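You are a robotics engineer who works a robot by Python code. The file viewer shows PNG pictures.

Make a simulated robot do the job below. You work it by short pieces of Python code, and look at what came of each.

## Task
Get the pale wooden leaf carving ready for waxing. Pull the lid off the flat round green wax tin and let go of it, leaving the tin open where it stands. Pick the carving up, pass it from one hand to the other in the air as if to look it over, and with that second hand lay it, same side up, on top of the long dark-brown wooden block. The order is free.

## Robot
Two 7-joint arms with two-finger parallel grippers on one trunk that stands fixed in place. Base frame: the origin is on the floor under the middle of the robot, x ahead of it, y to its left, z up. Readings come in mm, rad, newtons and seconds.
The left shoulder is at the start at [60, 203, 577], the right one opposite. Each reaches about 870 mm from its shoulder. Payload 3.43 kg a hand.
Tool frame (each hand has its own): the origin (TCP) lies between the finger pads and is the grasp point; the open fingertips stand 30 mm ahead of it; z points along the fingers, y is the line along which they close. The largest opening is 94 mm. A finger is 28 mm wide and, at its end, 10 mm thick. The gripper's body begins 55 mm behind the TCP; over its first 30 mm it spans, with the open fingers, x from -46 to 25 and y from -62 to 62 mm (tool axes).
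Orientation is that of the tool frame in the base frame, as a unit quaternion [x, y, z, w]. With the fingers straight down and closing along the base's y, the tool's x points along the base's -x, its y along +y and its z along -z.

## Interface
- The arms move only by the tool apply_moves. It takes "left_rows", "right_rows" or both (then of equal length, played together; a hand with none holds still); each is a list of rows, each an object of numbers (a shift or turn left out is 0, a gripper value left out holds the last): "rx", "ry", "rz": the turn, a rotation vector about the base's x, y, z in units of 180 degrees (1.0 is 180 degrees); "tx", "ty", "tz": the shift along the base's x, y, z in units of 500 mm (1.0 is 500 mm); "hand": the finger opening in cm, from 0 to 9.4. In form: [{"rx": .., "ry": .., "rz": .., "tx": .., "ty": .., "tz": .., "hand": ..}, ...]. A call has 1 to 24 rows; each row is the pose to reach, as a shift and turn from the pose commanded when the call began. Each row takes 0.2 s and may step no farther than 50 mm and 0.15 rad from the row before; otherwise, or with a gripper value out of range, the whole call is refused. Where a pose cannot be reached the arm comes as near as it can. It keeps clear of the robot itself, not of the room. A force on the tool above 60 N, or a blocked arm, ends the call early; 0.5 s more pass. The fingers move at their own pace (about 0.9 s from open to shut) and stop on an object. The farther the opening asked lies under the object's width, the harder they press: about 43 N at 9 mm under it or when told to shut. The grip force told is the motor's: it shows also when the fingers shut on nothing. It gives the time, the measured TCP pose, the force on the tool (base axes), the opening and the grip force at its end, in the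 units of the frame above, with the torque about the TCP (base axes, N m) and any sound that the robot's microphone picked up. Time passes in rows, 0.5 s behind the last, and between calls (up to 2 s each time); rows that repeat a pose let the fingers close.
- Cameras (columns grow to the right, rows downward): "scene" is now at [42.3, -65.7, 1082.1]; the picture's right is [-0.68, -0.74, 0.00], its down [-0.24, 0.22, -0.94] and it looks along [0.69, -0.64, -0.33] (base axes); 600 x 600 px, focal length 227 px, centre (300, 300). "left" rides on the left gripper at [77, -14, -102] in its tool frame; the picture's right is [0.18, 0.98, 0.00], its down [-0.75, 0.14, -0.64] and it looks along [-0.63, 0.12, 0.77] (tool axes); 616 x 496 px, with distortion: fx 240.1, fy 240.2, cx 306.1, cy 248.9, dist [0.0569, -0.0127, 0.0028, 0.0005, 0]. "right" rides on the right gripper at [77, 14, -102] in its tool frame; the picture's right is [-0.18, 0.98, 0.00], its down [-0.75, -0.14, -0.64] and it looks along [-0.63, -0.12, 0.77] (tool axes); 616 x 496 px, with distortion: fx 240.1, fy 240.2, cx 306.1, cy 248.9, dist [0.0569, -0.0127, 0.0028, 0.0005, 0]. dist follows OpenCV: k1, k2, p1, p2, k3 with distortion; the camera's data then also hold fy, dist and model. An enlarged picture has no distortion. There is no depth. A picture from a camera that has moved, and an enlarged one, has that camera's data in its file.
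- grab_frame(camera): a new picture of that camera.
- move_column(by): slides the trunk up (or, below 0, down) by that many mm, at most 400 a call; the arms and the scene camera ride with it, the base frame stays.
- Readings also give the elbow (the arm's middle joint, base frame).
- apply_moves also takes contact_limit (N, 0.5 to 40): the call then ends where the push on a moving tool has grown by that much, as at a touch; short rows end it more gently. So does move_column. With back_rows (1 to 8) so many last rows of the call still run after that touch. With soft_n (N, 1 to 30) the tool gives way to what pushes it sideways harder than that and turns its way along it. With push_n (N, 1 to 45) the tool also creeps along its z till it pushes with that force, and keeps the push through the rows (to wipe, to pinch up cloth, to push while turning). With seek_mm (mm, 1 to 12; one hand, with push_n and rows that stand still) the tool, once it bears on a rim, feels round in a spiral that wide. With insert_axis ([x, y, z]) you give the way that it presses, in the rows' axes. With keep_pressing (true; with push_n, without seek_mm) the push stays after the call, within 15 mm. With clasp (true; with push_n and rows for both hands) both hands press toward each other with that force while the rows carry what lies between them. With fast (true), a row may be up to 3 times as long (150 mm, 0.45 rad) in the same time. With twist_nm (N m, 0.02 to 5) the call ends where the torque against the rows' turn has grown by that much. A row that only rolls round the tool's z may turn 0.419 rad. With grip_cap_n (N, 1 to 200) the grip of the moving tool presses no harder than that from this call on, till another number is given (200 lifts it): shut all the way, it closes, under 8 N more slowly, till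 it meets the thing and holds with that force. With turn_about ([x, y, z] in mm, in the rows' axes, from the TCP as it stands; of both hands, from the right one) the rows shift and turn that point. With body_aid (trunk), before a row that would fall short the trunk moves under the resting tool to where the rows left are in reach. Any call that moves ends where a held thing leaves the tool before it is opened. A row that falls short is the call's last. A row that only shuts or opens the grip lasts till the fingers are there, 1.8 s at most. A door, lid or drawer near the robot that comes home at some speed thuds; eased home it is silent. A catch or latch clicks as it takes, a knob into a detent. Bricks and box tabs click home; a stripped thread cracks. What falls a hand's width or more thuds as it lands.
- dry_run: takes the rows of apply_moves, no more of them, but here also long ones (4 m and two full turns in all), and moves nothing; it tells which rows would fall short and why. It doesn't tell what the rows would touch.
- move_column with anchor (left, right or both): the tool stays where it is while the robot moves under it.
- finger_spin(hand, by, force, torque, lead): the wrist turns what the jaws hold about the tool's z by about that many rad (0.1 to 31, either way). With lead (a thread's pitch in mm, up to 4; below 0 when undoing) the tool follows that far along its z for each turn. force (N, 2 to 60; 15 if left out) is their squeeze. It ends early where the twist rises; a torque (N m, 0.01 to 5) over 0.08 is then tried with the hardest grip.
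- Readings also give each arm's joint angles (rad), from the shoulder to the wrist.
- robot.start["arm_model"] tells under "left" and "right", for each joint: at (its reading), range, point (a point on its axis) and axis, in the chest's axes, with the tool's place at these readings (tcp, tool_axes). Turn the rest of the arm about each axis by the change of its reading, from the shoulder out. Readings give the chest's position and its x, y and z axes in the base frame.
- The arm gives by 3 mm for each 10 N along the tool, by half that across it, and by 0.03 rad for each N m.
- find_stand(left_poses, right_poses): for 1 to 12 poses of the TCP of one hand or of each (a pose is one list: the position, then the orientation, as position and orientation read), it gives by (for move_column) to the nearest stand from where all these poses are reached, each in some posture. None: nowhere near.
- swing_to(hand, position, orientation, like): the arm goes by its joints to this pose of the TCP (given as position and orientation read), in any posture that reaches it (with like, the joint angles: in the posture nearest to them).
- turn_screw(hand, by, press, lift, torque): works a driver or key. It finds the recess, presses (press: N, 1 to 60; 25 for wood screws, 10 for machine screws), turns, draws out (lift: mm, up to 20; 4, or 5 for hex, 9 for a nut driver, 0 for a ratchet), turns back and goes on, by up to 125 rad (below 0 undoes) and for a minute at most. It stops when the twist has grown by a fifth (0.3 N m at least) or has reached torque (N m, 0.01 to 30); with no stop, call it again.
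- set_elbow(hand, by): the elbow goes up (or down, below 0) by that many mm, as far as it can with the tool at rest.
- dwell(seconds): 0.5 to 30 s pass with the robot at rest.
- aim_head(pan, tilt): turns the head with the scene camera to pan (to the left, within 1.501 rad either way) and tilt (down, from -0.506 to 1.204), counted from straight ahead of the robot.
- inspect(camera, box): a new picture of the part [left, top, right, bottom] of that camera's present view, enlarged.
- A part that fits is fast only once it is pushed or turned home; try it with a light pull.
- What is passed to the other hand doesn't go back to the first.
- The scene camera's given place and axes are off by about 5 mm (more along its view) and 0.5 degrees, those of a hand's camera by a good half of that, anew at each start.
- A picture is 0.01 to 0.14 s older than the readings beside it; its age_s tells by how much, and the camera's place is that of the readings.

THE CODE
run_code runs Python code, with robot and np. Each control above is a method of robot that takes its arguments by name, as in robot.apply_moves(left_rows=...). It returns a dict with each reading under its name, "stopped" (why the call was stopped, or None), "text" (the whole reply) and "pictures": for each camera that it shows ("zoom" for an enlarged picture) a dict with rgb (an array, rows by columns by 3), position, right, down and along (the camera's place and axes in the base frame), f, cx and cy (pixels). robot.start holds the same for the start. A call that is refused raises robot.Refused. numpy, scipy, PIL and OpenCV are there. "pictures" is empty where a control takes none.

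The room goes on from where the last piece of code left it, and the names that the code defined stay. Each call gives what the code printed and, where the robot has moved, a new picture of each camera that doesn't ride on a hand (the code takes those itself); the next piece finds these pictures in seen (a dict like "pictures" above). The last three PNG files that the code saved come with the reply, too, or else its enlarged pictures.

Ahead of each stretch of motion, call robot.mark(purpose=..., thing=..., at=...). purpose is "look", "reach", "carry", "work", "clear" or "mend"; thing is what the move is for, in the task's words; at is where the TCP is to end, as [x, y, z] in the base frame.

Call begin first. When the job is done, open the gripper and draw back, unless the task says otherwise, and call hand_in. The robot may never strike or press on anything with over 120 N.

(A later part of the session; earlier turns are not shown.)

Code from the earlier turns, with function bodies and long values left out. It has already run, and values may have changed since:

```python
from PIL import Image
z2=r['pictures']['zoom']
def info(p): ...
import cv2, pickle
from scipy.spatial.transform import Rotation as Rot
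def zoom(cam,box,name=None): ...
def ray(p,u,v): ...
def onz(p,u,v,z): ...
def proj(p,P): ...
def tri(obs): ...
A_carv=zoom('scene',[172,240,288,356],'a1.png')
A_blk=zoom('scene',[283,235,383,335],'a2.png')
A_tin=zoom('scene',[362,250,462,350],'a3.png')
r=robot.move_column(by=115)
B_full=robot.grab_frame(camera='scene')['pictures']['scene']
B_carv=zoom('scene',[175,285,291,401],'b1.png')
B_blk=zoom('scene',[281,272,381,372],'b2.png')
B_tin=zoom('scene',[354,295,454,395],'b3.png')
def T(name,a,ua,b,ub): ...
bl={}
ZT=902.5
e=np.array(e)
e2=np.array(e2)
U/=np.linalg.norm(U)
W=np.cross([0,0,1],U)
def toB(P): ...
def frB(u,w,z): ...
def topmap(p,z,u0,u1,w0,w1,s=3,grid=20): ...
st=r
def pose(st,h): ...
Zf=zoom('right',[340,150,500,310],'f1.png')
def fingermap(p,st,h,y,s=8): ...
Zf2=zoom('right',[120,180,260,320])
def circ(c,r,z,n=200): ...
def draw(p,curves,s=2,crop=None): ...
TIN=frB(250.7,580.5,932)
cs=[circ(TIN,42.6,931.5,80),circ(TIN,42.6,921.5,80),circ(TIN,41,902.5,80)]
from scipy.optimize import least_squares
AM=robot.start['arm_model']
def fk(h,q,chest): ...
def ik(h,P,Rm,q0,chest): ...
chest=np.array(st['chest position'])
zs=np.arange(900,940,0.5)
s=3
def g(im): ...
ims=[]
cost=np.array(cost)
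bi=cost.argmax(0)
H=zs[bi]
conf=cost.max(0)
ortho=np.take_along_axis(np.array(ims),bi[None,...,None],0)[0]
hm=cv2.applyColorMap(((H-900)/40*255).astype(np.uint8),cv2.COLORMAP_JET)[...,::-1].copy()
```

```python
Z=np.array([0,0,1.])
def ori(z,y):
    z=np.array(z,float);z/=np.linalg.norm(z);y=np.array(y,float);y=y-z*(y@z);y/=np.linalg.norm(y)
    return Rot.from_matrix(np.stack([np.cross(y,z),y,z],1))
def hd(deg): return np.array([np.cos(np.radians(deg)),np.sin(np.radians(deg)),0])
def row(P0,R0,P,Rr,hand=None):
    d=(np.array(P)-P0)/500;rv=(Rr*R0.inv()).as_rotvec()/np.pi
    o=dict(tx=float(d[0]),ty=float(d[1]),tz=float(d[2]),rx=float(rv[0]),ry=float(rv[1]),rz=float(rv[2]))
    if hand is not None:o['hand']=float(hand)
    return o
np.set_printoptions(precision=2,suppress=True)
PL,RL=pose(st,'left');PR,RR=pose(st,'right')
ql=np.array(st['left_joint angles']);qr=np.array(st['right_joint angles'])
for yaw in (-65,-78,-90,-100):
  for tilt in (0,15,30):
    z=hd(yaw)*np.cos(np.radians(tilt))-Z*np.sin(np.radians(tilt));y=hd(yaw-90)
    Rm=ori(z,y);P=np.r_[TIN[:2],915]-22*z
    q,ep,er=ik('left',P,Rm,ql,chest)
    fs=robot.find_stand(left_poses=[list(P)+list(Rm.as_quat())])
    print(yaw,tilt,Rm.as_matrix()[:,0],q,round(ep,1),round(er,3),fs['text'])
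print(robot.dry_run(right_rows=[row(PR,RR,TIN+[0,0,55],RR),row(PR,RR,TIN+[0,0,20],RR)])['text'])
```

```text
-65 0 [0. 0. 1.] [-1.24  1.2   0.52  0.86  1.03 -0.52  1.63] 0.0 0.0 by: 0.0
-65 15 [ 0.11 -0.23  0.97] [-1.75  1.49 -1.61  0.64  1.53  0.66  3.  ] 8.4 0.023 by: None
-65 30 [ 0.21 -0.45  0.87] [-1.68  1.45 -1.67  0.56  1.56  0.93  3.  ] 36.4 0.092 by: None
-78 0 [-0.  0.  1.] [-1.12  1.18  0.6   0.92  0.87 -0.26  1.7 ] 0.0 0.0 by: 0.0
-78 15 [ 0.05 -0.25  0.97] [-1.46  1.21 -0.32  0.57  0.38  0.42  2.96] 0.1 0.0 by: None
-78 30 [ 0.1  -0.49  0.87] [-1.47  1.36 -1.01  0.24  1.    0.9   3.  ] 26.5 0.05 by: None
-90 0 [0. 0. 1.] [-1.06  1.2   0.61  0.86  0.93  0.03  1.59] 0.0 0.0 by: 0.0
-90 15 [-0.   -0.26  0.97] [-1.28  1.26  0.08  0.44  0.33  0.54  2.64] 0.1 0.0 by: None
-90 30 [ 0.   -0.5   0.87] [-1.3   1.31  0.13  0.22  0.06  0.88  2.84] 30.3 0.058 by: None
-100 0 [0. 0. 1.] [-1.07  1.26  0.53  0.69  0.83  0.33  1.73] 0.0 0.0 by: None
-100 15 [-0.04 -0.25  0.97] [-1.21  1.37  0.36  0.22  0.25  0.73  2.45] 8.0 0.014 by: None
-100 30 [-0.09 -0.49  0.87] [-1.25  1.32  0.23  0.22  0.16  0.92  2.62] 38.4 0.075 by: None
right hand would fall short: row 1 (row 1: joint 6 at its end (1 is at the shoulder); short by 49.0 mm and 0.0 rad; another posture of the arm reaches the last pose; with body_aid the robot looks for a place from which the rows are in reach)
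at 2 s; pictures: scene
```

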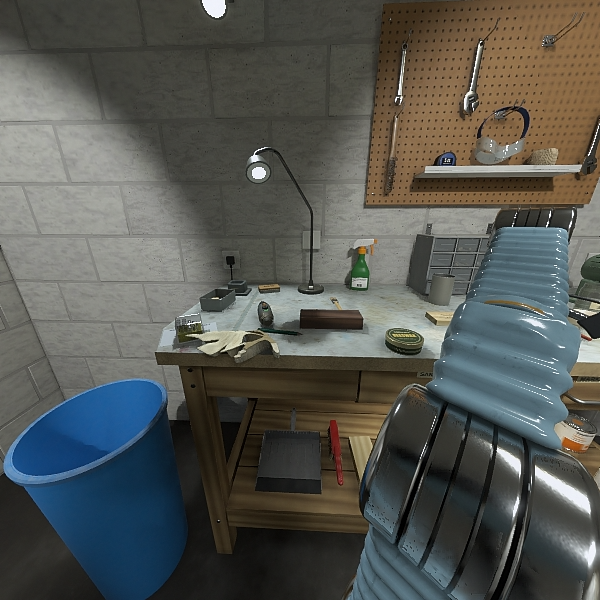

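```python
def lean(yaw,t,cam_out=False):
    # fingers lean by t deg from straight down toward heading yaw; closing axis level
    z=hd(yaw)*np.sin(np.radians(t))-Z*np.cos(np.radians(t))
    return ori(z,hd(yaw-90) if cam_out else hd(yaw+90))
print(lean(0,0).as_quat())
for yaw,t in [(0,0),(-65,0),(-30,8),(-45,8),(-65,8),(-45,12),(-65,12),(-65,18)]:
    Rm=lean(yaw,t);zz=Rm.as_matrix()[:,2];out=[]
    for tipz in (921,935,945,955,970):
        P=np.r_[TIN[:2],tipz]-30*zz
        q,ep,er=ik('right',P,Rm,qr,chest)
        d=robot.dry_run(right_rows=[row(PR,RR,P,Rm)])['text']
        out.append((tipz,round(q[5],2),round(q[3],2),round(ep,1),'short' if 'would fall short' in d else 'ok'))
    print(yaw,t,out)
print(d)
```

```text
[0. 1. 0. 0.]
0 0 [(921, np.float64(1.96), np.float64(0.89), np.float64(0.0), 'ok'), (935, np.float64(2.01), np.float64(0.81), np.float64(1.7), 'short'), (945, np.float64(2.01), np.float64(0.78), np.float64(5.2), 'short'), (955, np.float64(2.01), np.float64(0.77), np.float64(10.3), 'short'), (970, np.float64(2.01), np.float64(0.76), np.float64(18.2), 'short')]
-65 0 [(921, np.float64(1.96), np.float64(0.89), np.float64(0.0), 'ok'), (935, np.float64(2.01), np.float64(0.81), np.float64(1.7), 'short'), (945, np.float64(2.01), np.float64(0.78), np.float64(5.2), 'short'), (955, np.float64(2.01), np.float64(0.77), np.float64(10.3), 'short'), (970, np.float64(2.01), np.float64(0.76), np.float64(18.1), 'short')]
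-30 8 [(921, np.float64(1.78), np.float64(1.05), np.float64(0.0), 'ok'), (935, np.float64(1.84), np.float64(0.96), np.float64(0.0), 'ok'), (945, np.float64(1.88), np.float64(0.9), np.float64(0.0), 'ok'), (955, np.float64(1.93), np.float64(0.82), np.float64(0.0), 'ok'), (970, np.float64(2.01), np.float64(0.7), np.float64(1.1), 'ok')]
-45 8 [(921, np.float64(1.76), np.float64(1.07), np.float64(0.0), 'ok'), (935, np.float64(1.82), np.float64(0.99), np.float64(0.0), 'ok'), (945, np.float64(1.86), np.float64(0.92), np.float64(0.0), 'ok'), (955, np.float64(1.91), np.float64(0.85), np.float64(0.0), 'ok'), (970, np.float64(2.0), np.float64(0.72), np.float64(0.1), 'ok')]
-65 8 [(921, np.float64(1.75), np.float64(1.08), np.float64(0.0), 'ok'), (935, np.float64(1.81), np.float64(1.0), np.float64(0.0), 'ok'), (945, np.float64(1.86), np.float64(0.93), np.float64(0.0), 'ok'), (955, np.float64(1.91), np.float64(0.86), np.float64(0.0), 'ok'), (970, np.float64(1.99), np.float64(0.74), np.float64(0.1), 'ok')]
-45 12 [(921, np.float64(1.66), np.float64(1.15), np.float64(0.0), 'ok'), (935, np.float64(1.71), np.float64(1.07), np.float64(0.0), 'ok'), (945, np.float64(1.76), np.float64(1.02), np.float64(0.0), 'ok'), (955, np.float64(1.8), np.float64(0.95), np.float64(0.0), 'ok'), (970, np.float64(1.87), np.float64(0.84), np.float64(0.0), 'ok')]
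-65 12 [(921, np.float64(1.64), np.float64(1.17), np.float64(0.0), 'ok'), (935, np.float64(1.7), np.float64(1.09), np.float64(0.0), 'ok'), (945, np.float64(1.74), np.float64(1.03), np.float64(0.0), 'ok'), (955, np.float64(1.79), np.float64(0.97), np.float64(0.0), 'ok'), (970, np.float64(1.87), np.float64(0.86), np.float64(0.1), 'ok')]
-65 18 [(921, np.float64(1.5), np.float64(1.29), np.float64(0.0), 'ok'), (935, np.float64(1.55), np.float64(1.22), np.float64(0.0), 'ok'), (945, np.float64(1.58), np.float64(1.17), np.float64(0.0), 'ok'), (955, np.float64(1.62), np.float64(1.12), np.float64(0.0), 'ok'), (970, np.float64(1.68), np.float64(1.03), np.float64(0.0), 'ok')]
every row is in reach
at 2 s; pictures: scene
```

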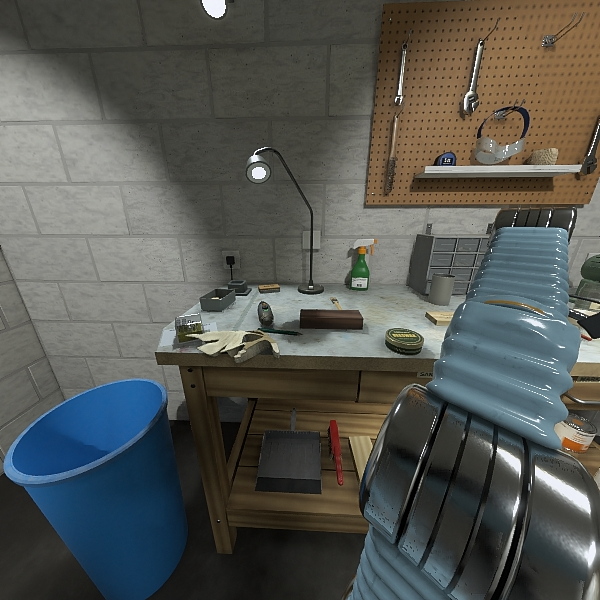

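```python
from scipy.spatial.transform import Slerp
from scipy.interpolate import PchipInterpolator
def plan(P0,R0,wps,h0=None,h1=None,step=32,rstep=0.11,nmin=3,ease=True):
    # wps: list of (P,R); smooth path, eased
    Ps=np.array([P0]+[w[0] for w in wps],float);Rs=Rot.concatenate([R0]+[w[1] for w in wps])
    c=[max(np.linalg.norm(Ps[i+1]-Ps[i])/step,(Rs[i+1]*Rs[i].inv()).magnitude()/rstep,1e-3) for i in range(len(wps))]
    s=np.r_[0,np.cumsum(c)];n=max(nmin,int(np.ceil(s[-1])))
    t=np.linspace(0,1,n+1)[1:];a=0.2
    f=np.where(t<a,t*t/(2*a),np.where(t>1-a,1-a-(1-t)**2/(2*a),t-a/2))/(1-a) if ease else t
    f=np.clip(f,0,1)
    pi=PchipInterpolator(s,Ps);sl=Slerp(s,Rs)
    return [(pi(x*s[-1]),sl(min(x*s[-1],s[-1])),None if h1 is None else h0+(h1-h0)*x) for x in f]
def rows_of(P0,R0,pl): return [row(P0,R0,*p) for p in pl]
def brief(r,hs=('left','right')):
    print('t',r['time'],'stopped',r['stopped'])
    for h in hs: print(h,r[h+'_position'],'B',toB(r[h+'_position']),r[h+'_orientation'],'F',r[h+'_wrist_force'],'M',r[h+'_moment'],'w',r[h+'_grip_width'],r[h+'_gripper_force'],'q',r[h+'_joint angles'],'el',r[h+'_elbow'])
    keys=('time','left_','right_','trunk','chest axes','head')
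    for l in r['text'].split('\n'):
        if not l.startswith(keys) or 'mean' in l: print(l)
Rt=lean(-45,10);zt=Rt.as_matrix()[:,2]
Ph=np.r_[TIN[:2],952]-30*zt
pl=plan(PR,RR,[(Ph,Rt)],step=26)
rows=rows_of(PR,RR,pl);print(len(rows),robot.dry_run(right_rows=rows)['text'])
robot.mark(purpose='reach',thing='lid of the green wax tin',at=(np.r_[TIN[:2],923]-30*zt).tolist())
st=robot.apply_moves(right_rows=rows);brief(st,['right']);print(Ph,Rt.as_quat())
R2=robot.grab_frame(camera='right')['pictures']['right'];st2=st
Image.fromarray(R2['rgb']).save('r.png')
R2z=zoom('right',[170,70,450,295],'rz.png')
```

```text
8 every row is in reach
t 5.0 stopped None
right [228.2, -581.6, 983.9] B [250.58 572.32 983.9 ] [0.384, 0.919, -0.034, 0.081] F [0.6, -0.5, -0.1] M [0.02, 0.01, -0.02] w 94.2 0.0 q [1.531, -0.11, 0.531, 0.923, -0.094, 1.841, -0.269] el [79.7, -311.9, 1017.2]
right joints allow a turn about the tool's z of: [3.316, -2.793]
chest position: [0.3, -0.1, 691.4]
[ 230.22 -583.78  981.54] [ 0.38  0.92 -0.03  0.08]
at 5 s; pictures: scene, r.png, rz.png
```

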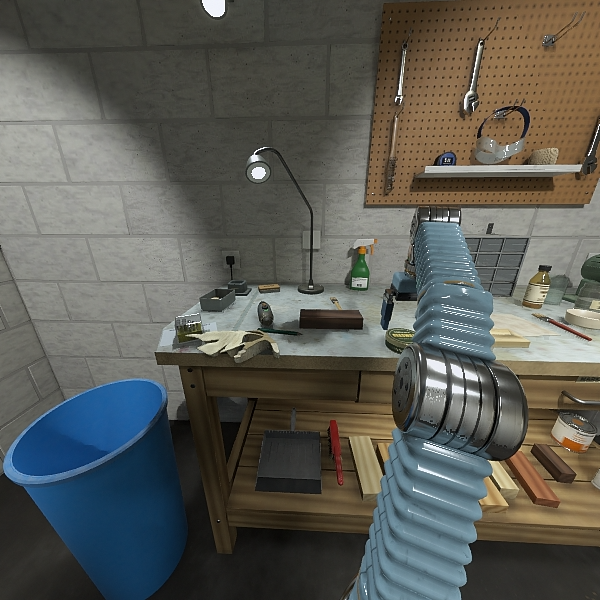

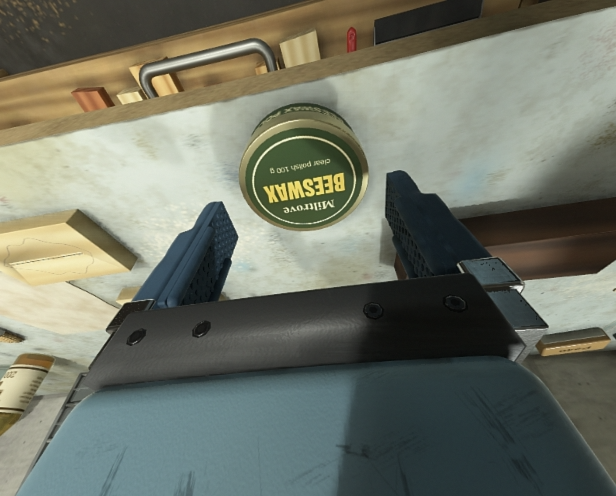

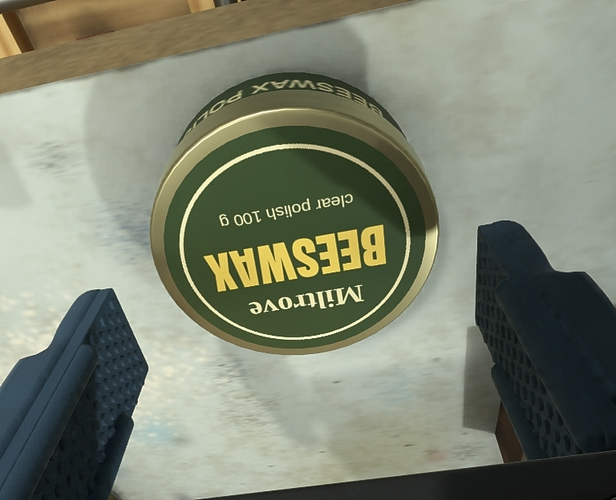

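```python
from scipy.ndimage import map_coordinates
def ringpts(p,c,z,r0=34,dr=4):
    gimg=p['rgb'].astype(float).sum(2);out=[]
    rs=np.arange(r0-dr,r0+dr,0.1)
    for t in np.linspace(0,2*np.pi,72,endpoint=False):
        P=np.stack([c[0]+rs*np.cos(t),c[1]+rs*np.sin(t),np.full(len(rs),z)],1);q=proj(p,P)
        v=map_coordinates(gimg,[q[:,1],q[:,0]],order=1);v=np.convolve(v,np.ones(7)/7,'same');out.append(q[v.argmax()])
    return np.array(out)
def fitc(p,q,z):
    P=np.array([onz(p,*a,z) for a in q])
    s=least_squares(lambda x:np.hypot(P[:,0]-x[0],P[:,1]-x[1])-x[2],[*P.mean(0)[:2],34],loss='soft_l1',f_scale=.2)
    return s.x,np.median(np.abs(s.fun))
q=ringpts(B_tin,TIN,932);print(fitc(B_tin,q,932))
q=ringpts(A_tin,TIN,932);print(fitc(A_tin,q,932))
q0=np.array([(182,245),(296,146),(409,235),(297,339)],float)
c,_=fitc(R2z,q0,932);q=ringpts(R2z,c,932,c[2],3)
for z in (926,928,930,932,934,936): 
    c,e=fitc(R2z,q,z);print(z,c,toB([c[0],c[1],z]),e)
# finger tip corners in tool frame on plane z=30
P0,R0_=pose(st,'right')
for uv in [(114,289),(148,368),(479,226),(476,318)]:
    o,d=ray(R2z,*uv);o=R0_.inv().apply(o-P0);d=R0_.inv().apply(d);print(o,o+d*(30-o[2])/d[2])
zs_=zoom('scene',[350,270,450,370],'s.png')
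for y in (-49,49):
  for x in (-14,14): print(x,y,proj(zs_,P0+R0_.apply([x,y,30])))
```

```text
(array([ 234.15, -587.98,   33.84]), np.float64(0.07035060245435787))
(array([ 234.41, -588.24,   33.84]), np.float64(0.0877968354909342))
926 [ 233.15 -587.75   35.3 ] [251.44 580.16 926.  ] 0.0680775130817608
928 [ 232.31 -586.6    34.8 ] [251.21 578.75 928.  ] 0.06712238840986728
930 [ 231.46 -585.44   34.31] [250.99 577.34 930.  ] 0.06616715545043661
932 [ 230.62 -584.29   33.81] [250.77 575.93 932.  ] 0.06521182064226849
934 [ 229.78 -583.13   33.32] [250.54 574.52 934.  ] 0.06425638893649221
936 [ 228.94 -581.97   32.82] [250.32 573.1  936.  ] 0.06330086727396278
[ 76.73  14.39 -99.77] [ 15.55 -47.86  30.  ]
[ 76.73  14.39 -99.77] [-11.51 -48.46  30.  ]
[ 76.73  14.39 -99.77] [15.56 48.54 30.  ]
[ 76.73  14.39 -99.77] [-11.58  48.47  30.  ]
-14 -49 [[448.95 329.35]]
14 -49 [[480.01 371.69]]
-14 49 [[203.55 324.29]]
14 49 [[223.15 366.04]]
at 5 s; pictures: s.png
```

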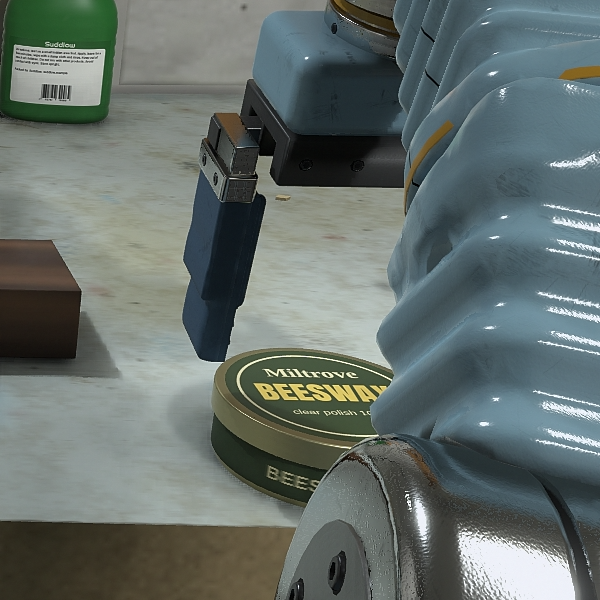

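```python
PR,RR=pose(st,'right')
Pg=frB(250.8,578.3,922.5)-30*zt
rows=rows_of(PR,RR,plan(PR,RR,[(Pg,RR)],nmin=4))
st=robot.apply_moves(right_rows=rows,contact_limit=6);brief(st,['right'])
if not st['stopped']:
    st=robot.apply_moves(right_rows=[dict(hand=7.4)],grip_cap_n=30);brief(st,['right'])
R3z=zoom('right',[170,100,450,325],'rz.png')
S3=zoom('scene',[350,280,450,380],'s.png')
```

```text
t 6.7 stopped None
right [228.4, -581.9, 951.7] B [250.65 572.67 951.7 ] [0.384, 0.919, -0.034, 0.081] F [0.6, -0.1, -0.4] M [0.01, -0.01, -0.02] w 94.2 0.0 q [1.618, -0.183, 0.515, 1.115, -0.01, 1.705, -0.326] el [81.0, -292.3, 1025.1]
right joints allow a turn about the tool's z of: [3.491, -2.793]
chest position: [0.3, -0.1, 691.1]
t 7.3 stopped None
right [228.9, -581.9, 952.2] B [250.29 573.02 952.2 ] [0.384, 0.919, -0.034, 0.08] F [-0.3, 0.6, -0.5] M [-0.02, 0.05, 0.01] w 86.8 26.8 q [1.618, -0.18, 0.518, 1.11, -0.014, 1.71, -0.323] el [79.9, -292.2, 1024.0]
left_mean force: [-0.25, 0.02, 0.01]
right_mean force: [0.32, 0.48, 0.03]
right joints allow a turn about the tool's z of: [3.491, -2.793]
chest position: [0.3, -0.2, 691.1]
at 7 s; pictures: scene, rz.png, s.png
```

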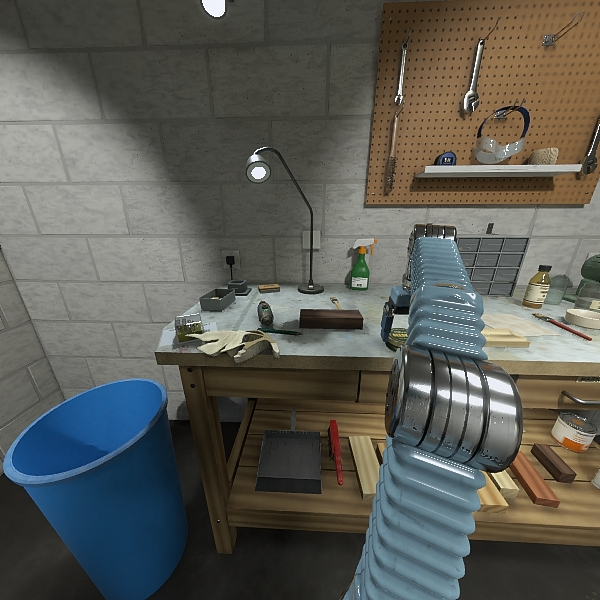

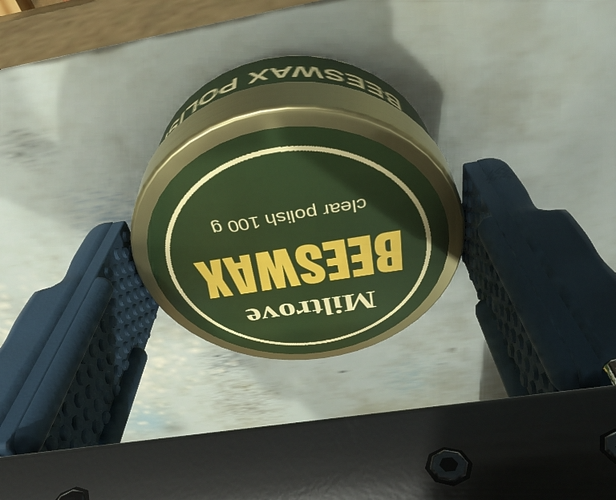

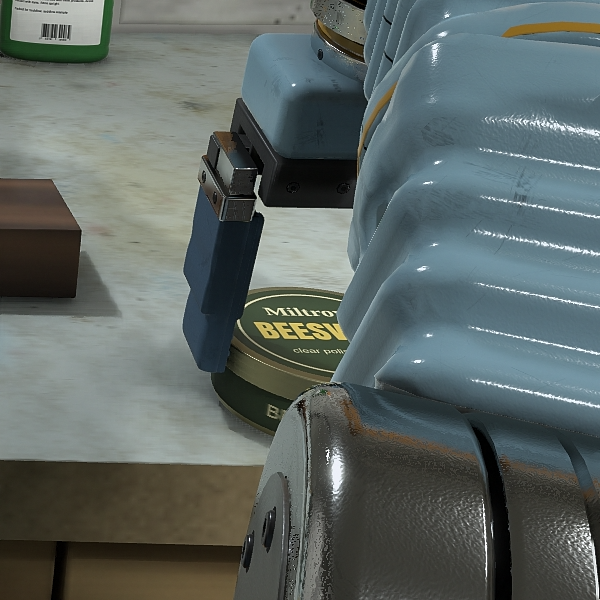

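```python
PR,RR=pose(st,'right')
robot.mark(purpose='work',thing='pull the lid off the green wax tin',at=(PR+[0,0,16]).tolist())
st=robot.apply_moves(right_rows=[dict(tz=z/500) for z in (1.5,4,8,12.5,16)]);brief(st,['right'])
R4z=zoom('right',[170,70,450,295],'rz.png')
S4=zoom('scene',[350,280,450,380],'s.png')
```

```text
t 8.8 stopped None
right [229.3, -582.8, 967.0] B [250.65 573.94 967.  ] [0.384, 0.919, -0.033, 0.081] F [0.4, -0.2, -0.8] M [-0.01, 0.04, -0.01] w 87.5 0.1 q [1.607, -0.15, 0.545, 1.019, -0.044, 1.775, -0.3] el [80.6, -302.8, 1021.6]
right joints allow a turn about the tool's z of: [3.491, -2.793]
chest position: [0.3, -0.1, 691.1]
at 9 s; pictures: scene, rz.png, s.png
```

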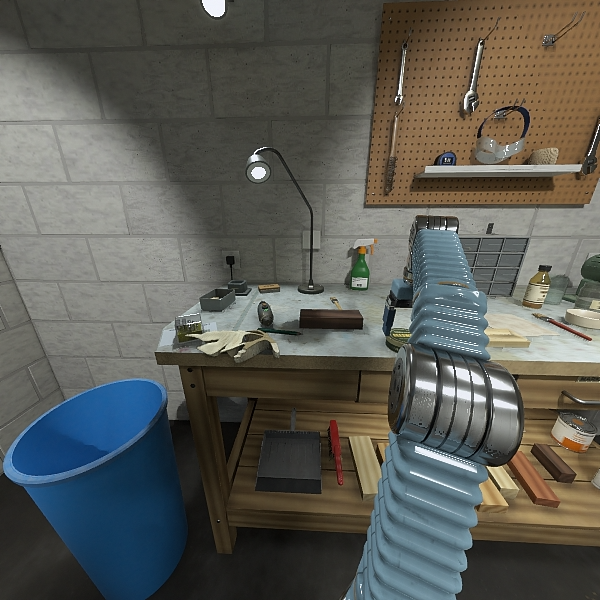

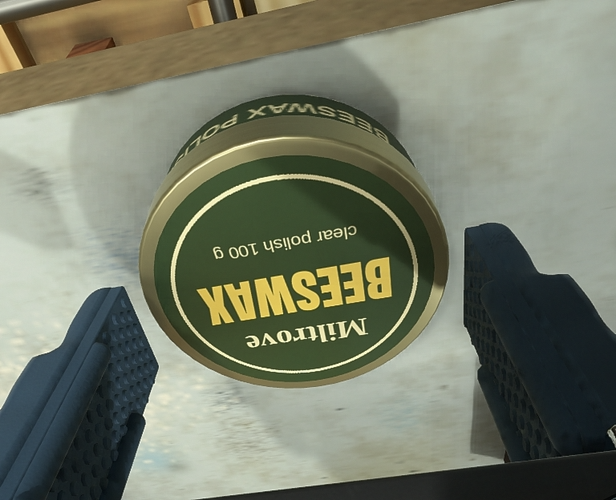

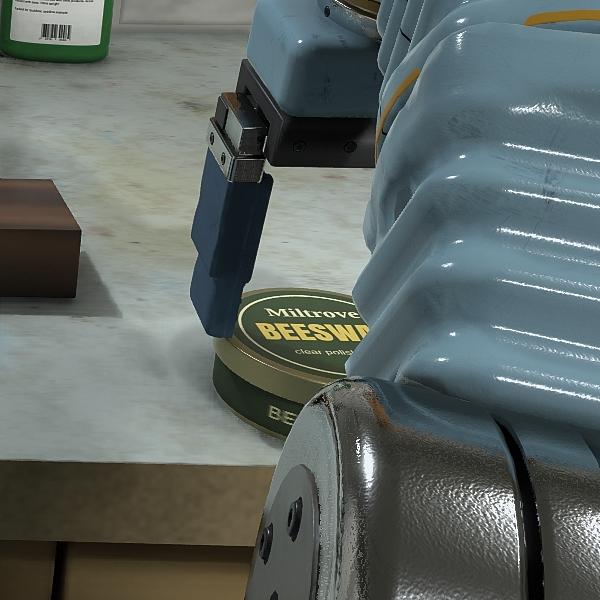

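```python
c,_=fitc(R4z,np.array([(173,270),(295,176),(417,265),(295,372)],float),932);q=ringpts(R4z,c,932,c[2],3);c,e=fitc(R4z,q,932);print(c,toB([c[0],c[1],932]))
cu=toB([c[0],c[1],932])
PR,RR=pose(st,'right')
Pg=frB(cu[0],cu[1]+2,922.0)-30*zt
robot.mark(purpose='mend',thing='grip the lid of the green wax tin again',at=Pg.tolist())
d=(Pg-PR)/500
rows=[dict(tx=d[0]*f,ty=d[1]*f,tz=d[2]*f,hand=9.4) for f in (0.05,0.25,0.65,1)]
st=robot.apply_moves(right_rows=rows,contact_limit=6,grip_cap_n=200);brief(st,['right'])
if not st['stopped']:
    st=robot.apply_moves(right_rows=[dict(hand=0),dict(hand=0)]);brief(st,['right'])
R3z=zoom('right',[170,100,450,325],'rz.png')
S3=zoom('scene',[350,280,450,380],'s.png')
```

```text
[ 230.2  -584.26   34.13] [251.04 575.61 932.  ]
t 10.9 stopped None
right [228.2, -581.2, 951.5] B [250.29 572.03 951.5 ] [0.384, 0.919, -0.033, 0.08] F [-0.1, -0.9, -1.0] M [-0.01, -0.02, 0.01] w 94.0 0.0 q [1.606, -0.185, 0.504, 1.114, -0.014, 1.714, -0.325] el [79.4, -292.9, 1026.1]
right joints allow a turn about the tool's z of: [3.491, -2.793]
chest position: [0.3, -0.1, 691.1]
t 11.9 stopped None
right [228.4, -581.6, 951.7] B [250.44 572.46 951.7 ] [0.384, 0.919, -0.034, 0.082] F [-0.6, 0.6, 0.0] M [-0.03, 0.0, -0.01] w 86.7 43.1 q [1.606, -0.183, 0.504, 1.112, -0.014, 1.71, -0.325] el [79.4, -292.9, 1026.1]
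left_mean force: [0.04, -0.11, -0.08]
right_mean force: [0.02, 0.1, -0.22]
right joints allow a turn about the tool's z of: [3.491, -2.793]
chest position: [0.3, -0.1, 691.1]
at 12 s; pictures: scene, rz.png, s.png
```

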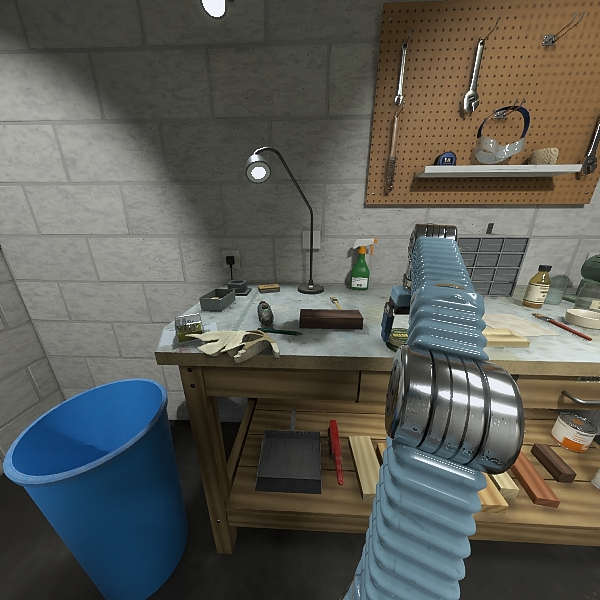

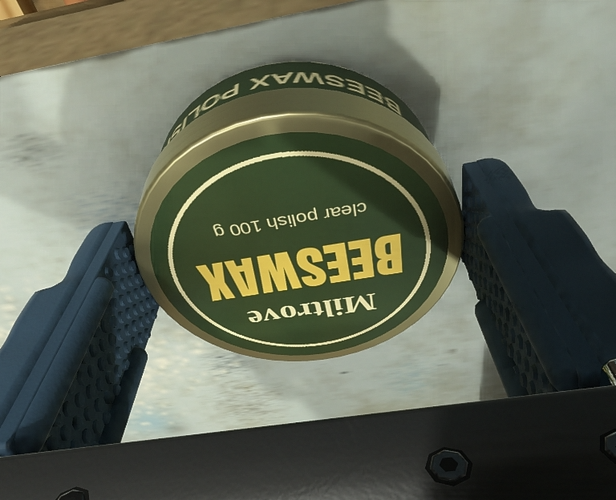

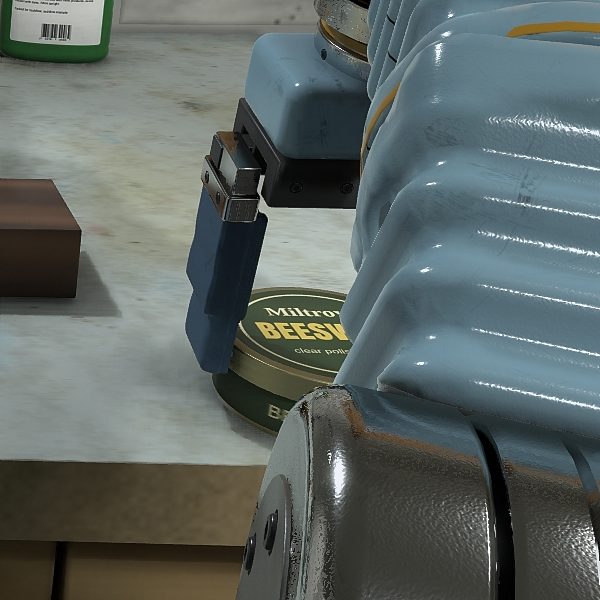

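```python
PR,RR=pose(st,'right');Pgrip=PR.copy()
robot.mark(purpose='work',thing='pull the lid off the green wax tin',at=(PR+[0,0,16]).tolist())
st=robot.apply_moves(right_rows=[dict(tz=z/500,hand=0) for z in (1.5,4,8,12.5,16)]);brief(st,['right'])
R4z=zoom('right',[170,70,450,295],'rz.png')
S4=zoom('scene',[350,280,450,380],'s.png')
```

```text
t 13.2 stopped None
right [227.6, -581.5, 968.6] B [250.93 571.82 968.6 ] [0.383, 0.92, -0.034, 0.082] F [-0.9, 0.4, -0.6] M [-0.01, -0.02, 0.02] w 86.7 43.1 q [1.595, -0.152, 0.531, 1.019, -0.044, 1.777, -0.302] el [80.1, -302.2, 1022.6]
right joints allow a turn about the tool's z of: [3.491, -2.793]
chest position: [0.4, -0.2, 691.1]
at 13 s; pictures: scene, rz.png, s.png
```

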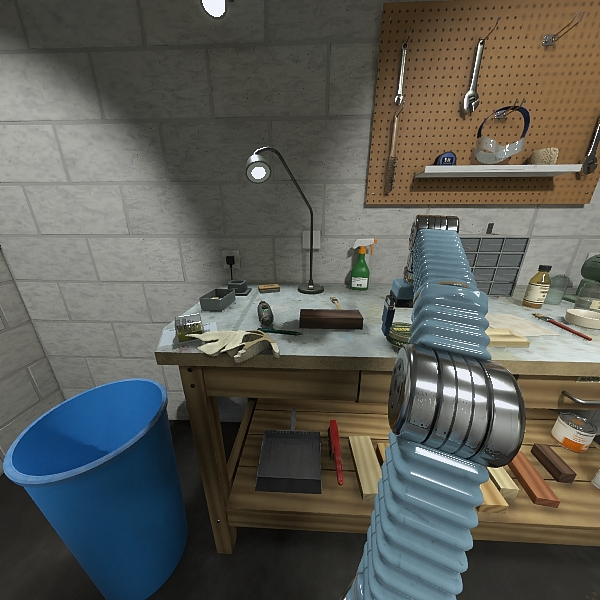

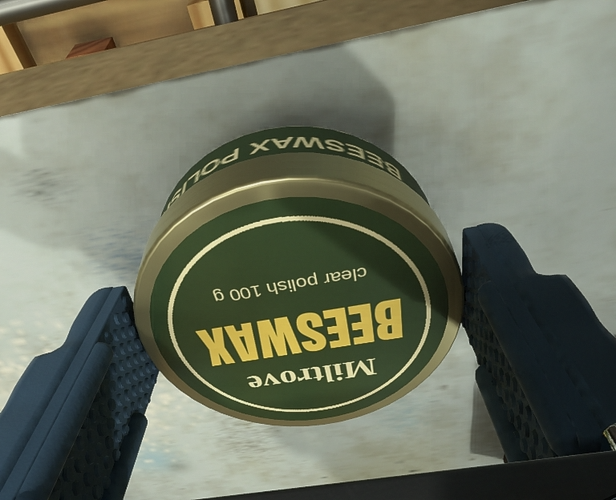

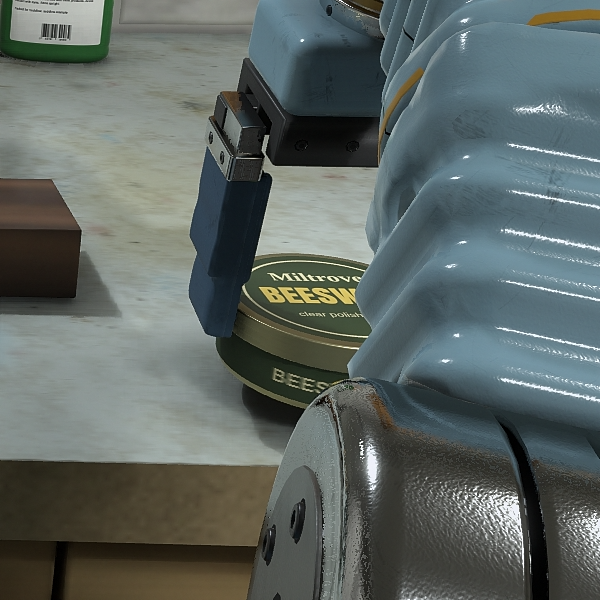

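```python
PL,RL=pose(st,'left');PR,RR=pose(st,'right');chest=np.array(st['chest position'])
ql=np.array(st['left_joint angles']);qr=np.array(st['right_joint angles'])
TC=frB(250.8,578,0)
def segd(a,b,c,d):
    t=np.linspace(0,1,40)[:,None];A=a+(b-a)*t;B=c+(d-c)*t
    return np.linalg.norm(A[:,None]-B[None],axis=2).min()
pr=fk('right',qr,chest)[2]
for camup in (False,True):
 for yaw in (-55,-65,-72,-80,-88):
  for tilt in (0,8):
    Rm=lean(yaw,90-tilt,camup);z=Rm.as_matrix()[:,2];P=TC+[0,0,924]-23*z
    Pm=np.array([400,-120,960.]);Rmid=Slerp([0,1],Rot.concatenate([RL,Rm]))(0.7)
    rows=[row(PL,RL,Pm,Rmid),row(PL,RL,P-90*z+[30,0,0],Rm),row(PL,RL,P-50*z,Rm),row(PL,RL,P,Rm)]
    print(camup,yaw,tilt,robot.dry_run(left_rows=rows)['text'])
print(toB(tri([(z2,447,495),(B_full,412,388)])[0]))
```

```text
False -55 0 left hand would fall short: row 2, 3, 4 (row 2: the arm would meet the other arm; short by 140.0 mm and 0.175 rad; no clear posture reaches the last pose from here; it does with the tool turned by [-0.297, -0.209, -0.367] rad about the base axes; with body_aid the robot looks for a place from which the rows are in reach)
False -55 8 left hand would fall short: row 2, 3, 4 (row 2: the arm would meet the other arm; short by 140.0 mm and 0.157 rad; no clear posture reaches the last pose from here; it does with the tool turned by [-0.332, -0.175, -0.367] rad about the base axes; with body_aid the robot looks for a place from which the rows are in reach)
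False -65 0 left hand would fall short: row 2, 3, 4 (row 2: the arm would meet the other arm; short by 77.0 mm and 0.105 rad; no clear posture reaches the last pose from here; it does with the tool turned by [-0.175, -0.07, -0.192] rad about the base axes; with body_aid the robot looks for a place from which the rows are in reach)
False -65 8 left hand would fall short: row 2, 3, 4 (row 2: the arm would meet the other arm; short by 73.0 mm and 0.087 rad; no clear posture reaches the last pose from here; it does with the tool turned by [-0.367, -0.105, -0.367] rad about the base axes; with body_aid the robot looks for a place from which the rows are in reach)
False -72 0 left hand would fall short: row 3 (row 3: the arm would meet the other arm; short by 41.0 mm and 0.0 rad; no clear posture reaches the last pose from here; it does with the tool turned by [-0.244, -0.087, 0.0] rad about the base axes; with body_aid the robot looks for a place from which the rows are in reach)
False -72 8 left hand would fall short: row 2, 3, 4 (row 2: the arm would meet the other arm; short by 17.0 mm and 0.017 rad; no clear posture reaches the last pose from here; it does with the tool turned by [-0.506, -0.157, 0.0] rad about the base axes; with body_aid the robot looks for a place from which the rows are in reach)
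False -80 0 every row is in reach
False -80 8 every row is in reach
False -88 0 every row is in reach
False -88 8 every row is in reach
True -55 0 left hand would fall short: row 2, 3, 4 (row 2: the arm would meet the other arm; short by 102.0 mm and 0.175 rad; no clear posture reaches the last pose from here; it does with the tool turned by [-0.297, -0.209, -0.367] rad about the base axes; with body_aid the robot looks for a place from which the rows are in reach)
True -55 8 left hand would fall short: row 2, 3, 4 (row 2: the arm would meet the robot's body; short by 128.0 mm and 0.209 rad; no clear posture reaches the last pose from here; it does with the tool turned by [-0.332, -0.175, -0.367] rad about the base axes; with body_aid the robot looks for a place from which the rows are in reach)
True -65 0 left hand would fall short: row 2, 3, 4 (row 2: the arm would meet the robot's body; short by 80.0 mm and 0.14 rad; no clear posture reaches the last pose from here; it does with the tool turned by [-0.175, -0.07, -0.192] rad about the base axes; with body_aid the robot looks for a place from which the rows are in reach)
True -65 8 left hand would fall short: row 2, 3, 4 (row 2: the arm would meet the robot's body; short by 51.0 mm and 0.087 rad; no clear posture reaches the last pose from here; it does with the tool turned by [-0.367, -0.105, -0.367] rad about the base axes; with body_aid the robot looks for a place from which the rows are in reach)
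True -72 0 left hand would fall short: row 2, 3, 4 (row 2: the arm would meet the robot's body; short by 25.0 mm and 0.035 rad; no clear posture reaches the last pose from here; it does with the tool turned by [-0.244, -0.087, 0.0] rad about the base axes; with body_aid the robot looks for a place from which the rows are in reach)
True -72 8 left hand would fall short: row 2, 3, 4 (row 2: the arm would meet the other arm; short by 11.0 mm and 0.017 rad; no clear posture reaches the last pose from here; it does with the tool turned by [-0.506, -0.157, 0.0] rad about the base axes; with body_aid the robot looks for a place from which the rows are in reach)
True -80 0 left hand would fall short: row 1 (row 1: joint 6 at its end (1 is at the shoulder); short by 283.0 mm and 1.344 rad; another posture of the arm reaches the last pose; with body_aid the robot looks for a place from which the rows are in reach)
True -80 8 left hand would fall short: row 4 (row 4: the arm would meet the other arm; short by 28.0 mm and 0.0 rad; another posture of the arm reaches the last pose; with body_aid the robot looks for a place from which the rows are in reach)
True -88 0 left hand would fall short: row 1 (row 1: joint 6 at its end (1 is at the shoulder); short by 292.0 mm and 1.344 rad; another posture of the arm reaches the last pose; with body_aid the robot looks for a place from which the rows are in reach)
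True -88 8 left hand would fall short: row 1 (row 1: joint 6 at its end (1 is at the shoulder); short by 287.0 mm and 1.257 rad; another posture of the arm reaches the last pose; with body_aid the robot looks for a place from which the rows are in reach)
[281.69 570.92 786.5 ]
at 13 s; pictures: scene
```

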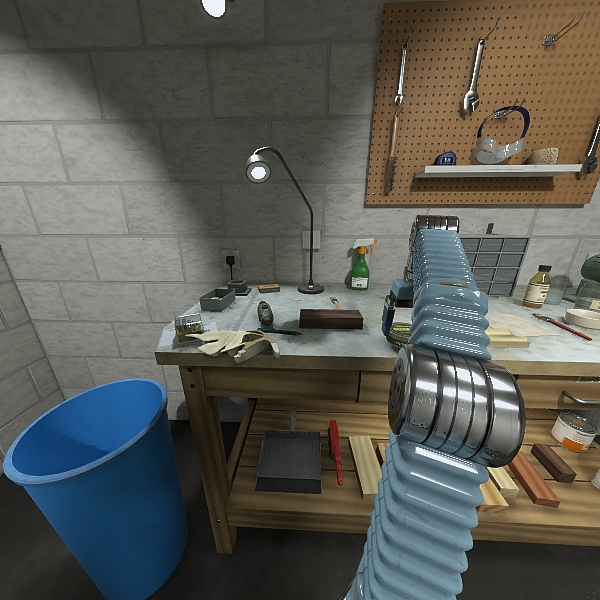

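```python
Rl=lean(-80,82);zl=Rl.as_matrix()[:,2]
tipL=TC+6*hd(-80)+[0,0,920.2];Plg=tipL-30*zl;Ppre=Plg-55*zl
sl=Slerp([0,1],Rot.concatenate([RL,Rl]))
pl=plan(PL,RL,[(np.array([345,-110,970.]),sl(0.55)),(np.array([240,-380,952.]),sl(0.95)),(Ppre,Rl)],step=37,rstep=0.115)
rows=rows_of(PL,RL,pl);print(len(rows))
for p in pl:
    pts=toB(p[0]+p[1].apply([[14,57,30],[14,-57,30],[25,62,-55],[100,10,-80]]))
    print(toB(p[0]),pts[:,1],pts[:,2])
print(robot.dry_run(left_rows=rows)['text'])
print(robot.dry_run(left_rows=rows[1::2]+[rows[-1],row(PL,RL,Plg,Rl),row(PL,RL,Plg-[0,0,5],Rl)])['text'])
```

```text
21
[-439.84  160.79  972.3 ] [111.31 190.85  99.04  81.33] [ 941.81  942.56 1026.68 1051.39]
[-427.24  169.29  972.29] [122.03 199.01 106.23  84.88] [ 939.96  943.58 1024.25 1047.87]
[-406.06  183.28  972.25] [139.97 212.28 118.36  91.1 ] [ 937.06  945.22 1020.07 1041.57]
[-375.99  202.5   972.13] [165.21 230.21 135.7  100.52] [ 933.45  947.35 1014.03 1031.9 ]
[-339.53  224.92  971.92] [195.48 250.66 157.   113.08] [ 929.86  949.62 1006.61 1019.23]
[-302.32  246.92  971.62] [225.94 270.26 179.15 127.38] [ 927.12  951.55  999.06 1005.51]
[-264.6   268.45  971.26] [256.32 289.   202.08 143.56] [925.31 953.1  991.58 991.07]
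[-226.42  289.55  970.82] [286.51 307.   225.83 161.79] [924.45 954.23 984.31 976.2 ]
[-187.84  310.3   970.31] [316.38 324.37 250.39 182.18] [924.56 954.91 977.39 961.17]
[-148.7   330.48  969.67] [344.97 341.22 275.14 204.31] [925.42 955.02 971.24 947.15]
[-107.64  348.51  968.26] [370.4  356.13 298.08 225.99] [926.12 953.98 965.32 933.96]
[-65.18 365.04 966.07] [394.01 369.48 320.17 247.89] [926.73 951.85 959.16 920.49]
[-22.24 381.18 963.22] [416.81 382.45 342.47 271.08] [927.31 948.75 952.91 907.02]
[ 20.25 398.09 959.83] [439.87 396.22 366.02 296.58] [927.95 944.81 946.77 893.82]
[ 61.38 416.9  956.02] [464.21 411.97 391.87 325.42] [928.71 940.17 940.88 881.16]
[100.22 438.73 951.92] [490.85 430.92 420.94 358.42] [929.58 934.96 935.41 869.39]
[137.26 463.04 946.49] [516.37 454.46 447.3  386.03] [925.6  929.18 929.73 862.03]
[167.75 484.6  940.56] [538.89 475.37 470.57 410.4 ] [920.9  922.94 923.62 854.56]
[189.11 500.7  935.88] [555.65 491.03 487.91 428.55] [917.12 918.03 918.84 848.81]
[201.72 510.65 932.99] [565.99 500.71 498.6  439.75] [914.77 915.   915.91 845.31]
[205.89 514.02 932.03] [569.49 503.99 502.22 443.53] [913.99 913.99 914.93 844.14]
every row is in reach
every row is in reach
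at 13 s; pictures: scene
```

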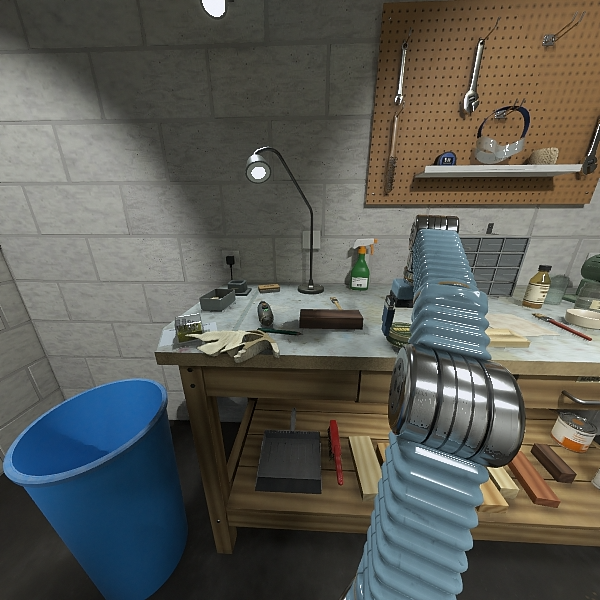

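```python
robot.mark(purpose='reach',thing='body of the green wax tin, to hold it while the lid is pulled',at=Plg.tolist())
st=robot.apply_moves(left_rows=rows,right_rows=[dict(hand=0)]*len(rows));brief(st);print(Ppre,Rl.as_quat())
R5=robot.grab_frame(camera='right')['pictures']['right'];L5=robot.grab_frame(camera='left')['pictures']['left']
Image.fromarray(R5['rgb']).save('r.png');Image.fromarray(L5['rgb']).save('l.png')
S5=zoom('scene',[340,300,440,400],'s.png')
```

```text
t 18.4 stopped None
left [217.1, -508.5, 932.3] B [206.66 512.83 932.3 ] [0.484, 0.58, -0.422, 0.502] F [0.5, -0.4, 1.6] M [0.01, 0.0, -0.04] w 94.2 0.1 q [-1.34, 0.871, 0.042, 1.178, -0.791, 0.01, 0.695] el [125.6, 7.6, 966.3]
right [227.2, -581.8, 968.4] B [251.42 571.75 968.4 ] [0.384, 0.919, -0.033, 0.081] F [-0.1, 0.4, -1.3] M [0.02, 0.03, -0.01] w 86.7 42.6 q [1.595, -0.155, 0.531, 1.023, -0.042, 1.777, -0.302] el [80.6, -302.0, 1022.6]
left joints allow a turn about the tool's z of: [5.76, -5.934]
right joints allow a turn about the tool's z of: [1.222, -2.793]
chest position: [0.8, -0.8, 690.8]
[ 218.49 -508.79  932.03] [ 0.49  0.58 -0.42  0.5 ]
at 18 s; pictures: scene, r.png, l.png, s.png
```

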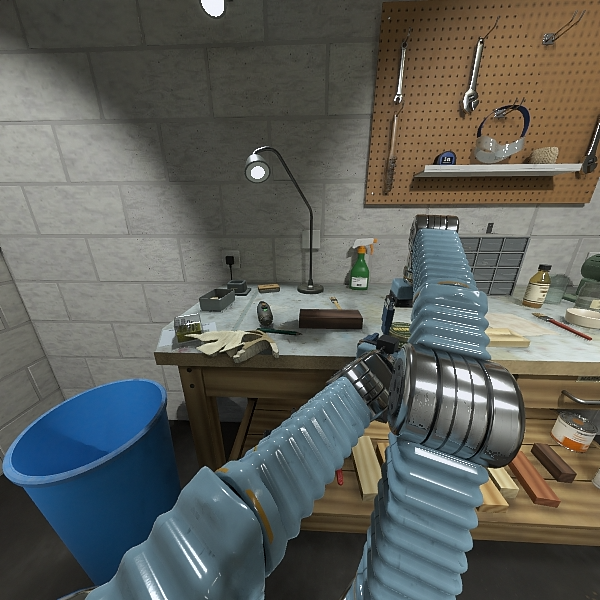

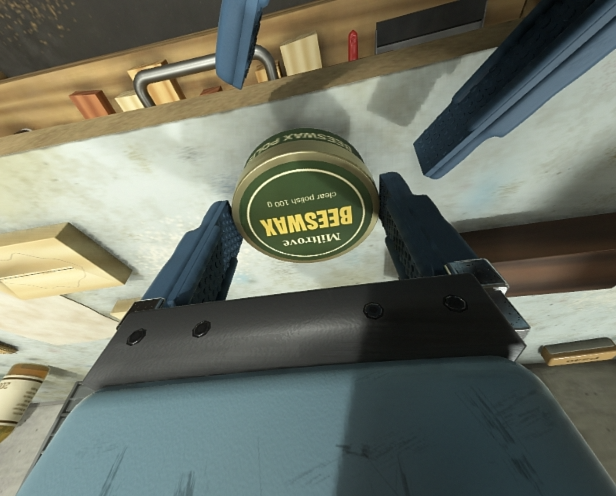

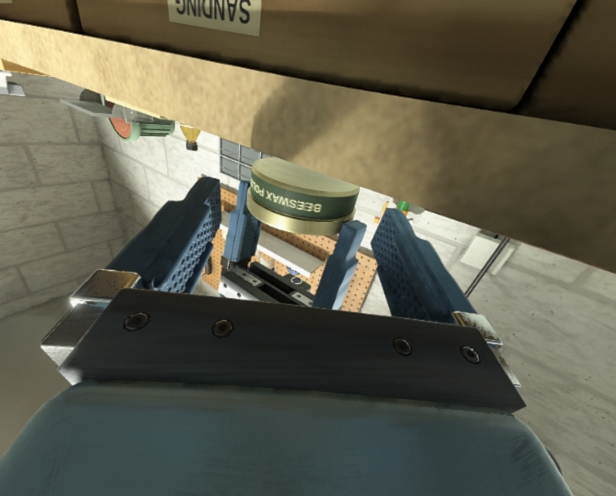

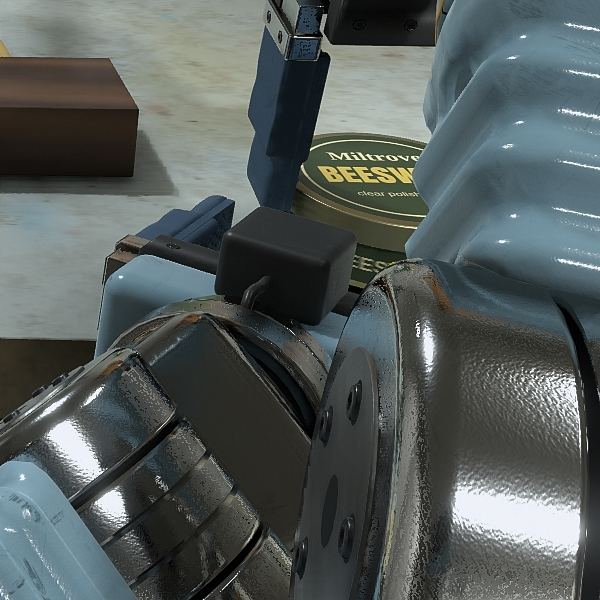

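```python
L5z=zoom('left',[180,110,430,311]);R5z=zoom('right',[180,30,480,272])
PL,RL=pose(st,'left');PR,RR=pose(st,'right')
def fing(P,Rr,w):
    out=[]
    for y in (-w/2,w/2):
        pts=[[x,y,30] for x in np.linspace(-14,14,15)]+[[x,y,z] for x in (-14,14) for z in np.linspace(-30,30,30)]
        out.append(P+Rr.apply(pts))
    return out
cs=[circ(TC,43.2,948.4,120),circ(TC,43.2,938.4,120),circ(TC,41.3,919.4,120)]+fing(PL,RL,95)+fing(PR,RR,87)
Image.fromarray(draw(L5z,cs,2)).save('l.png');Image.fromarray(draw(R5z,cs,2)).save('r.png')
```

```text
at 18 s; pictures: l.png, r.png
```

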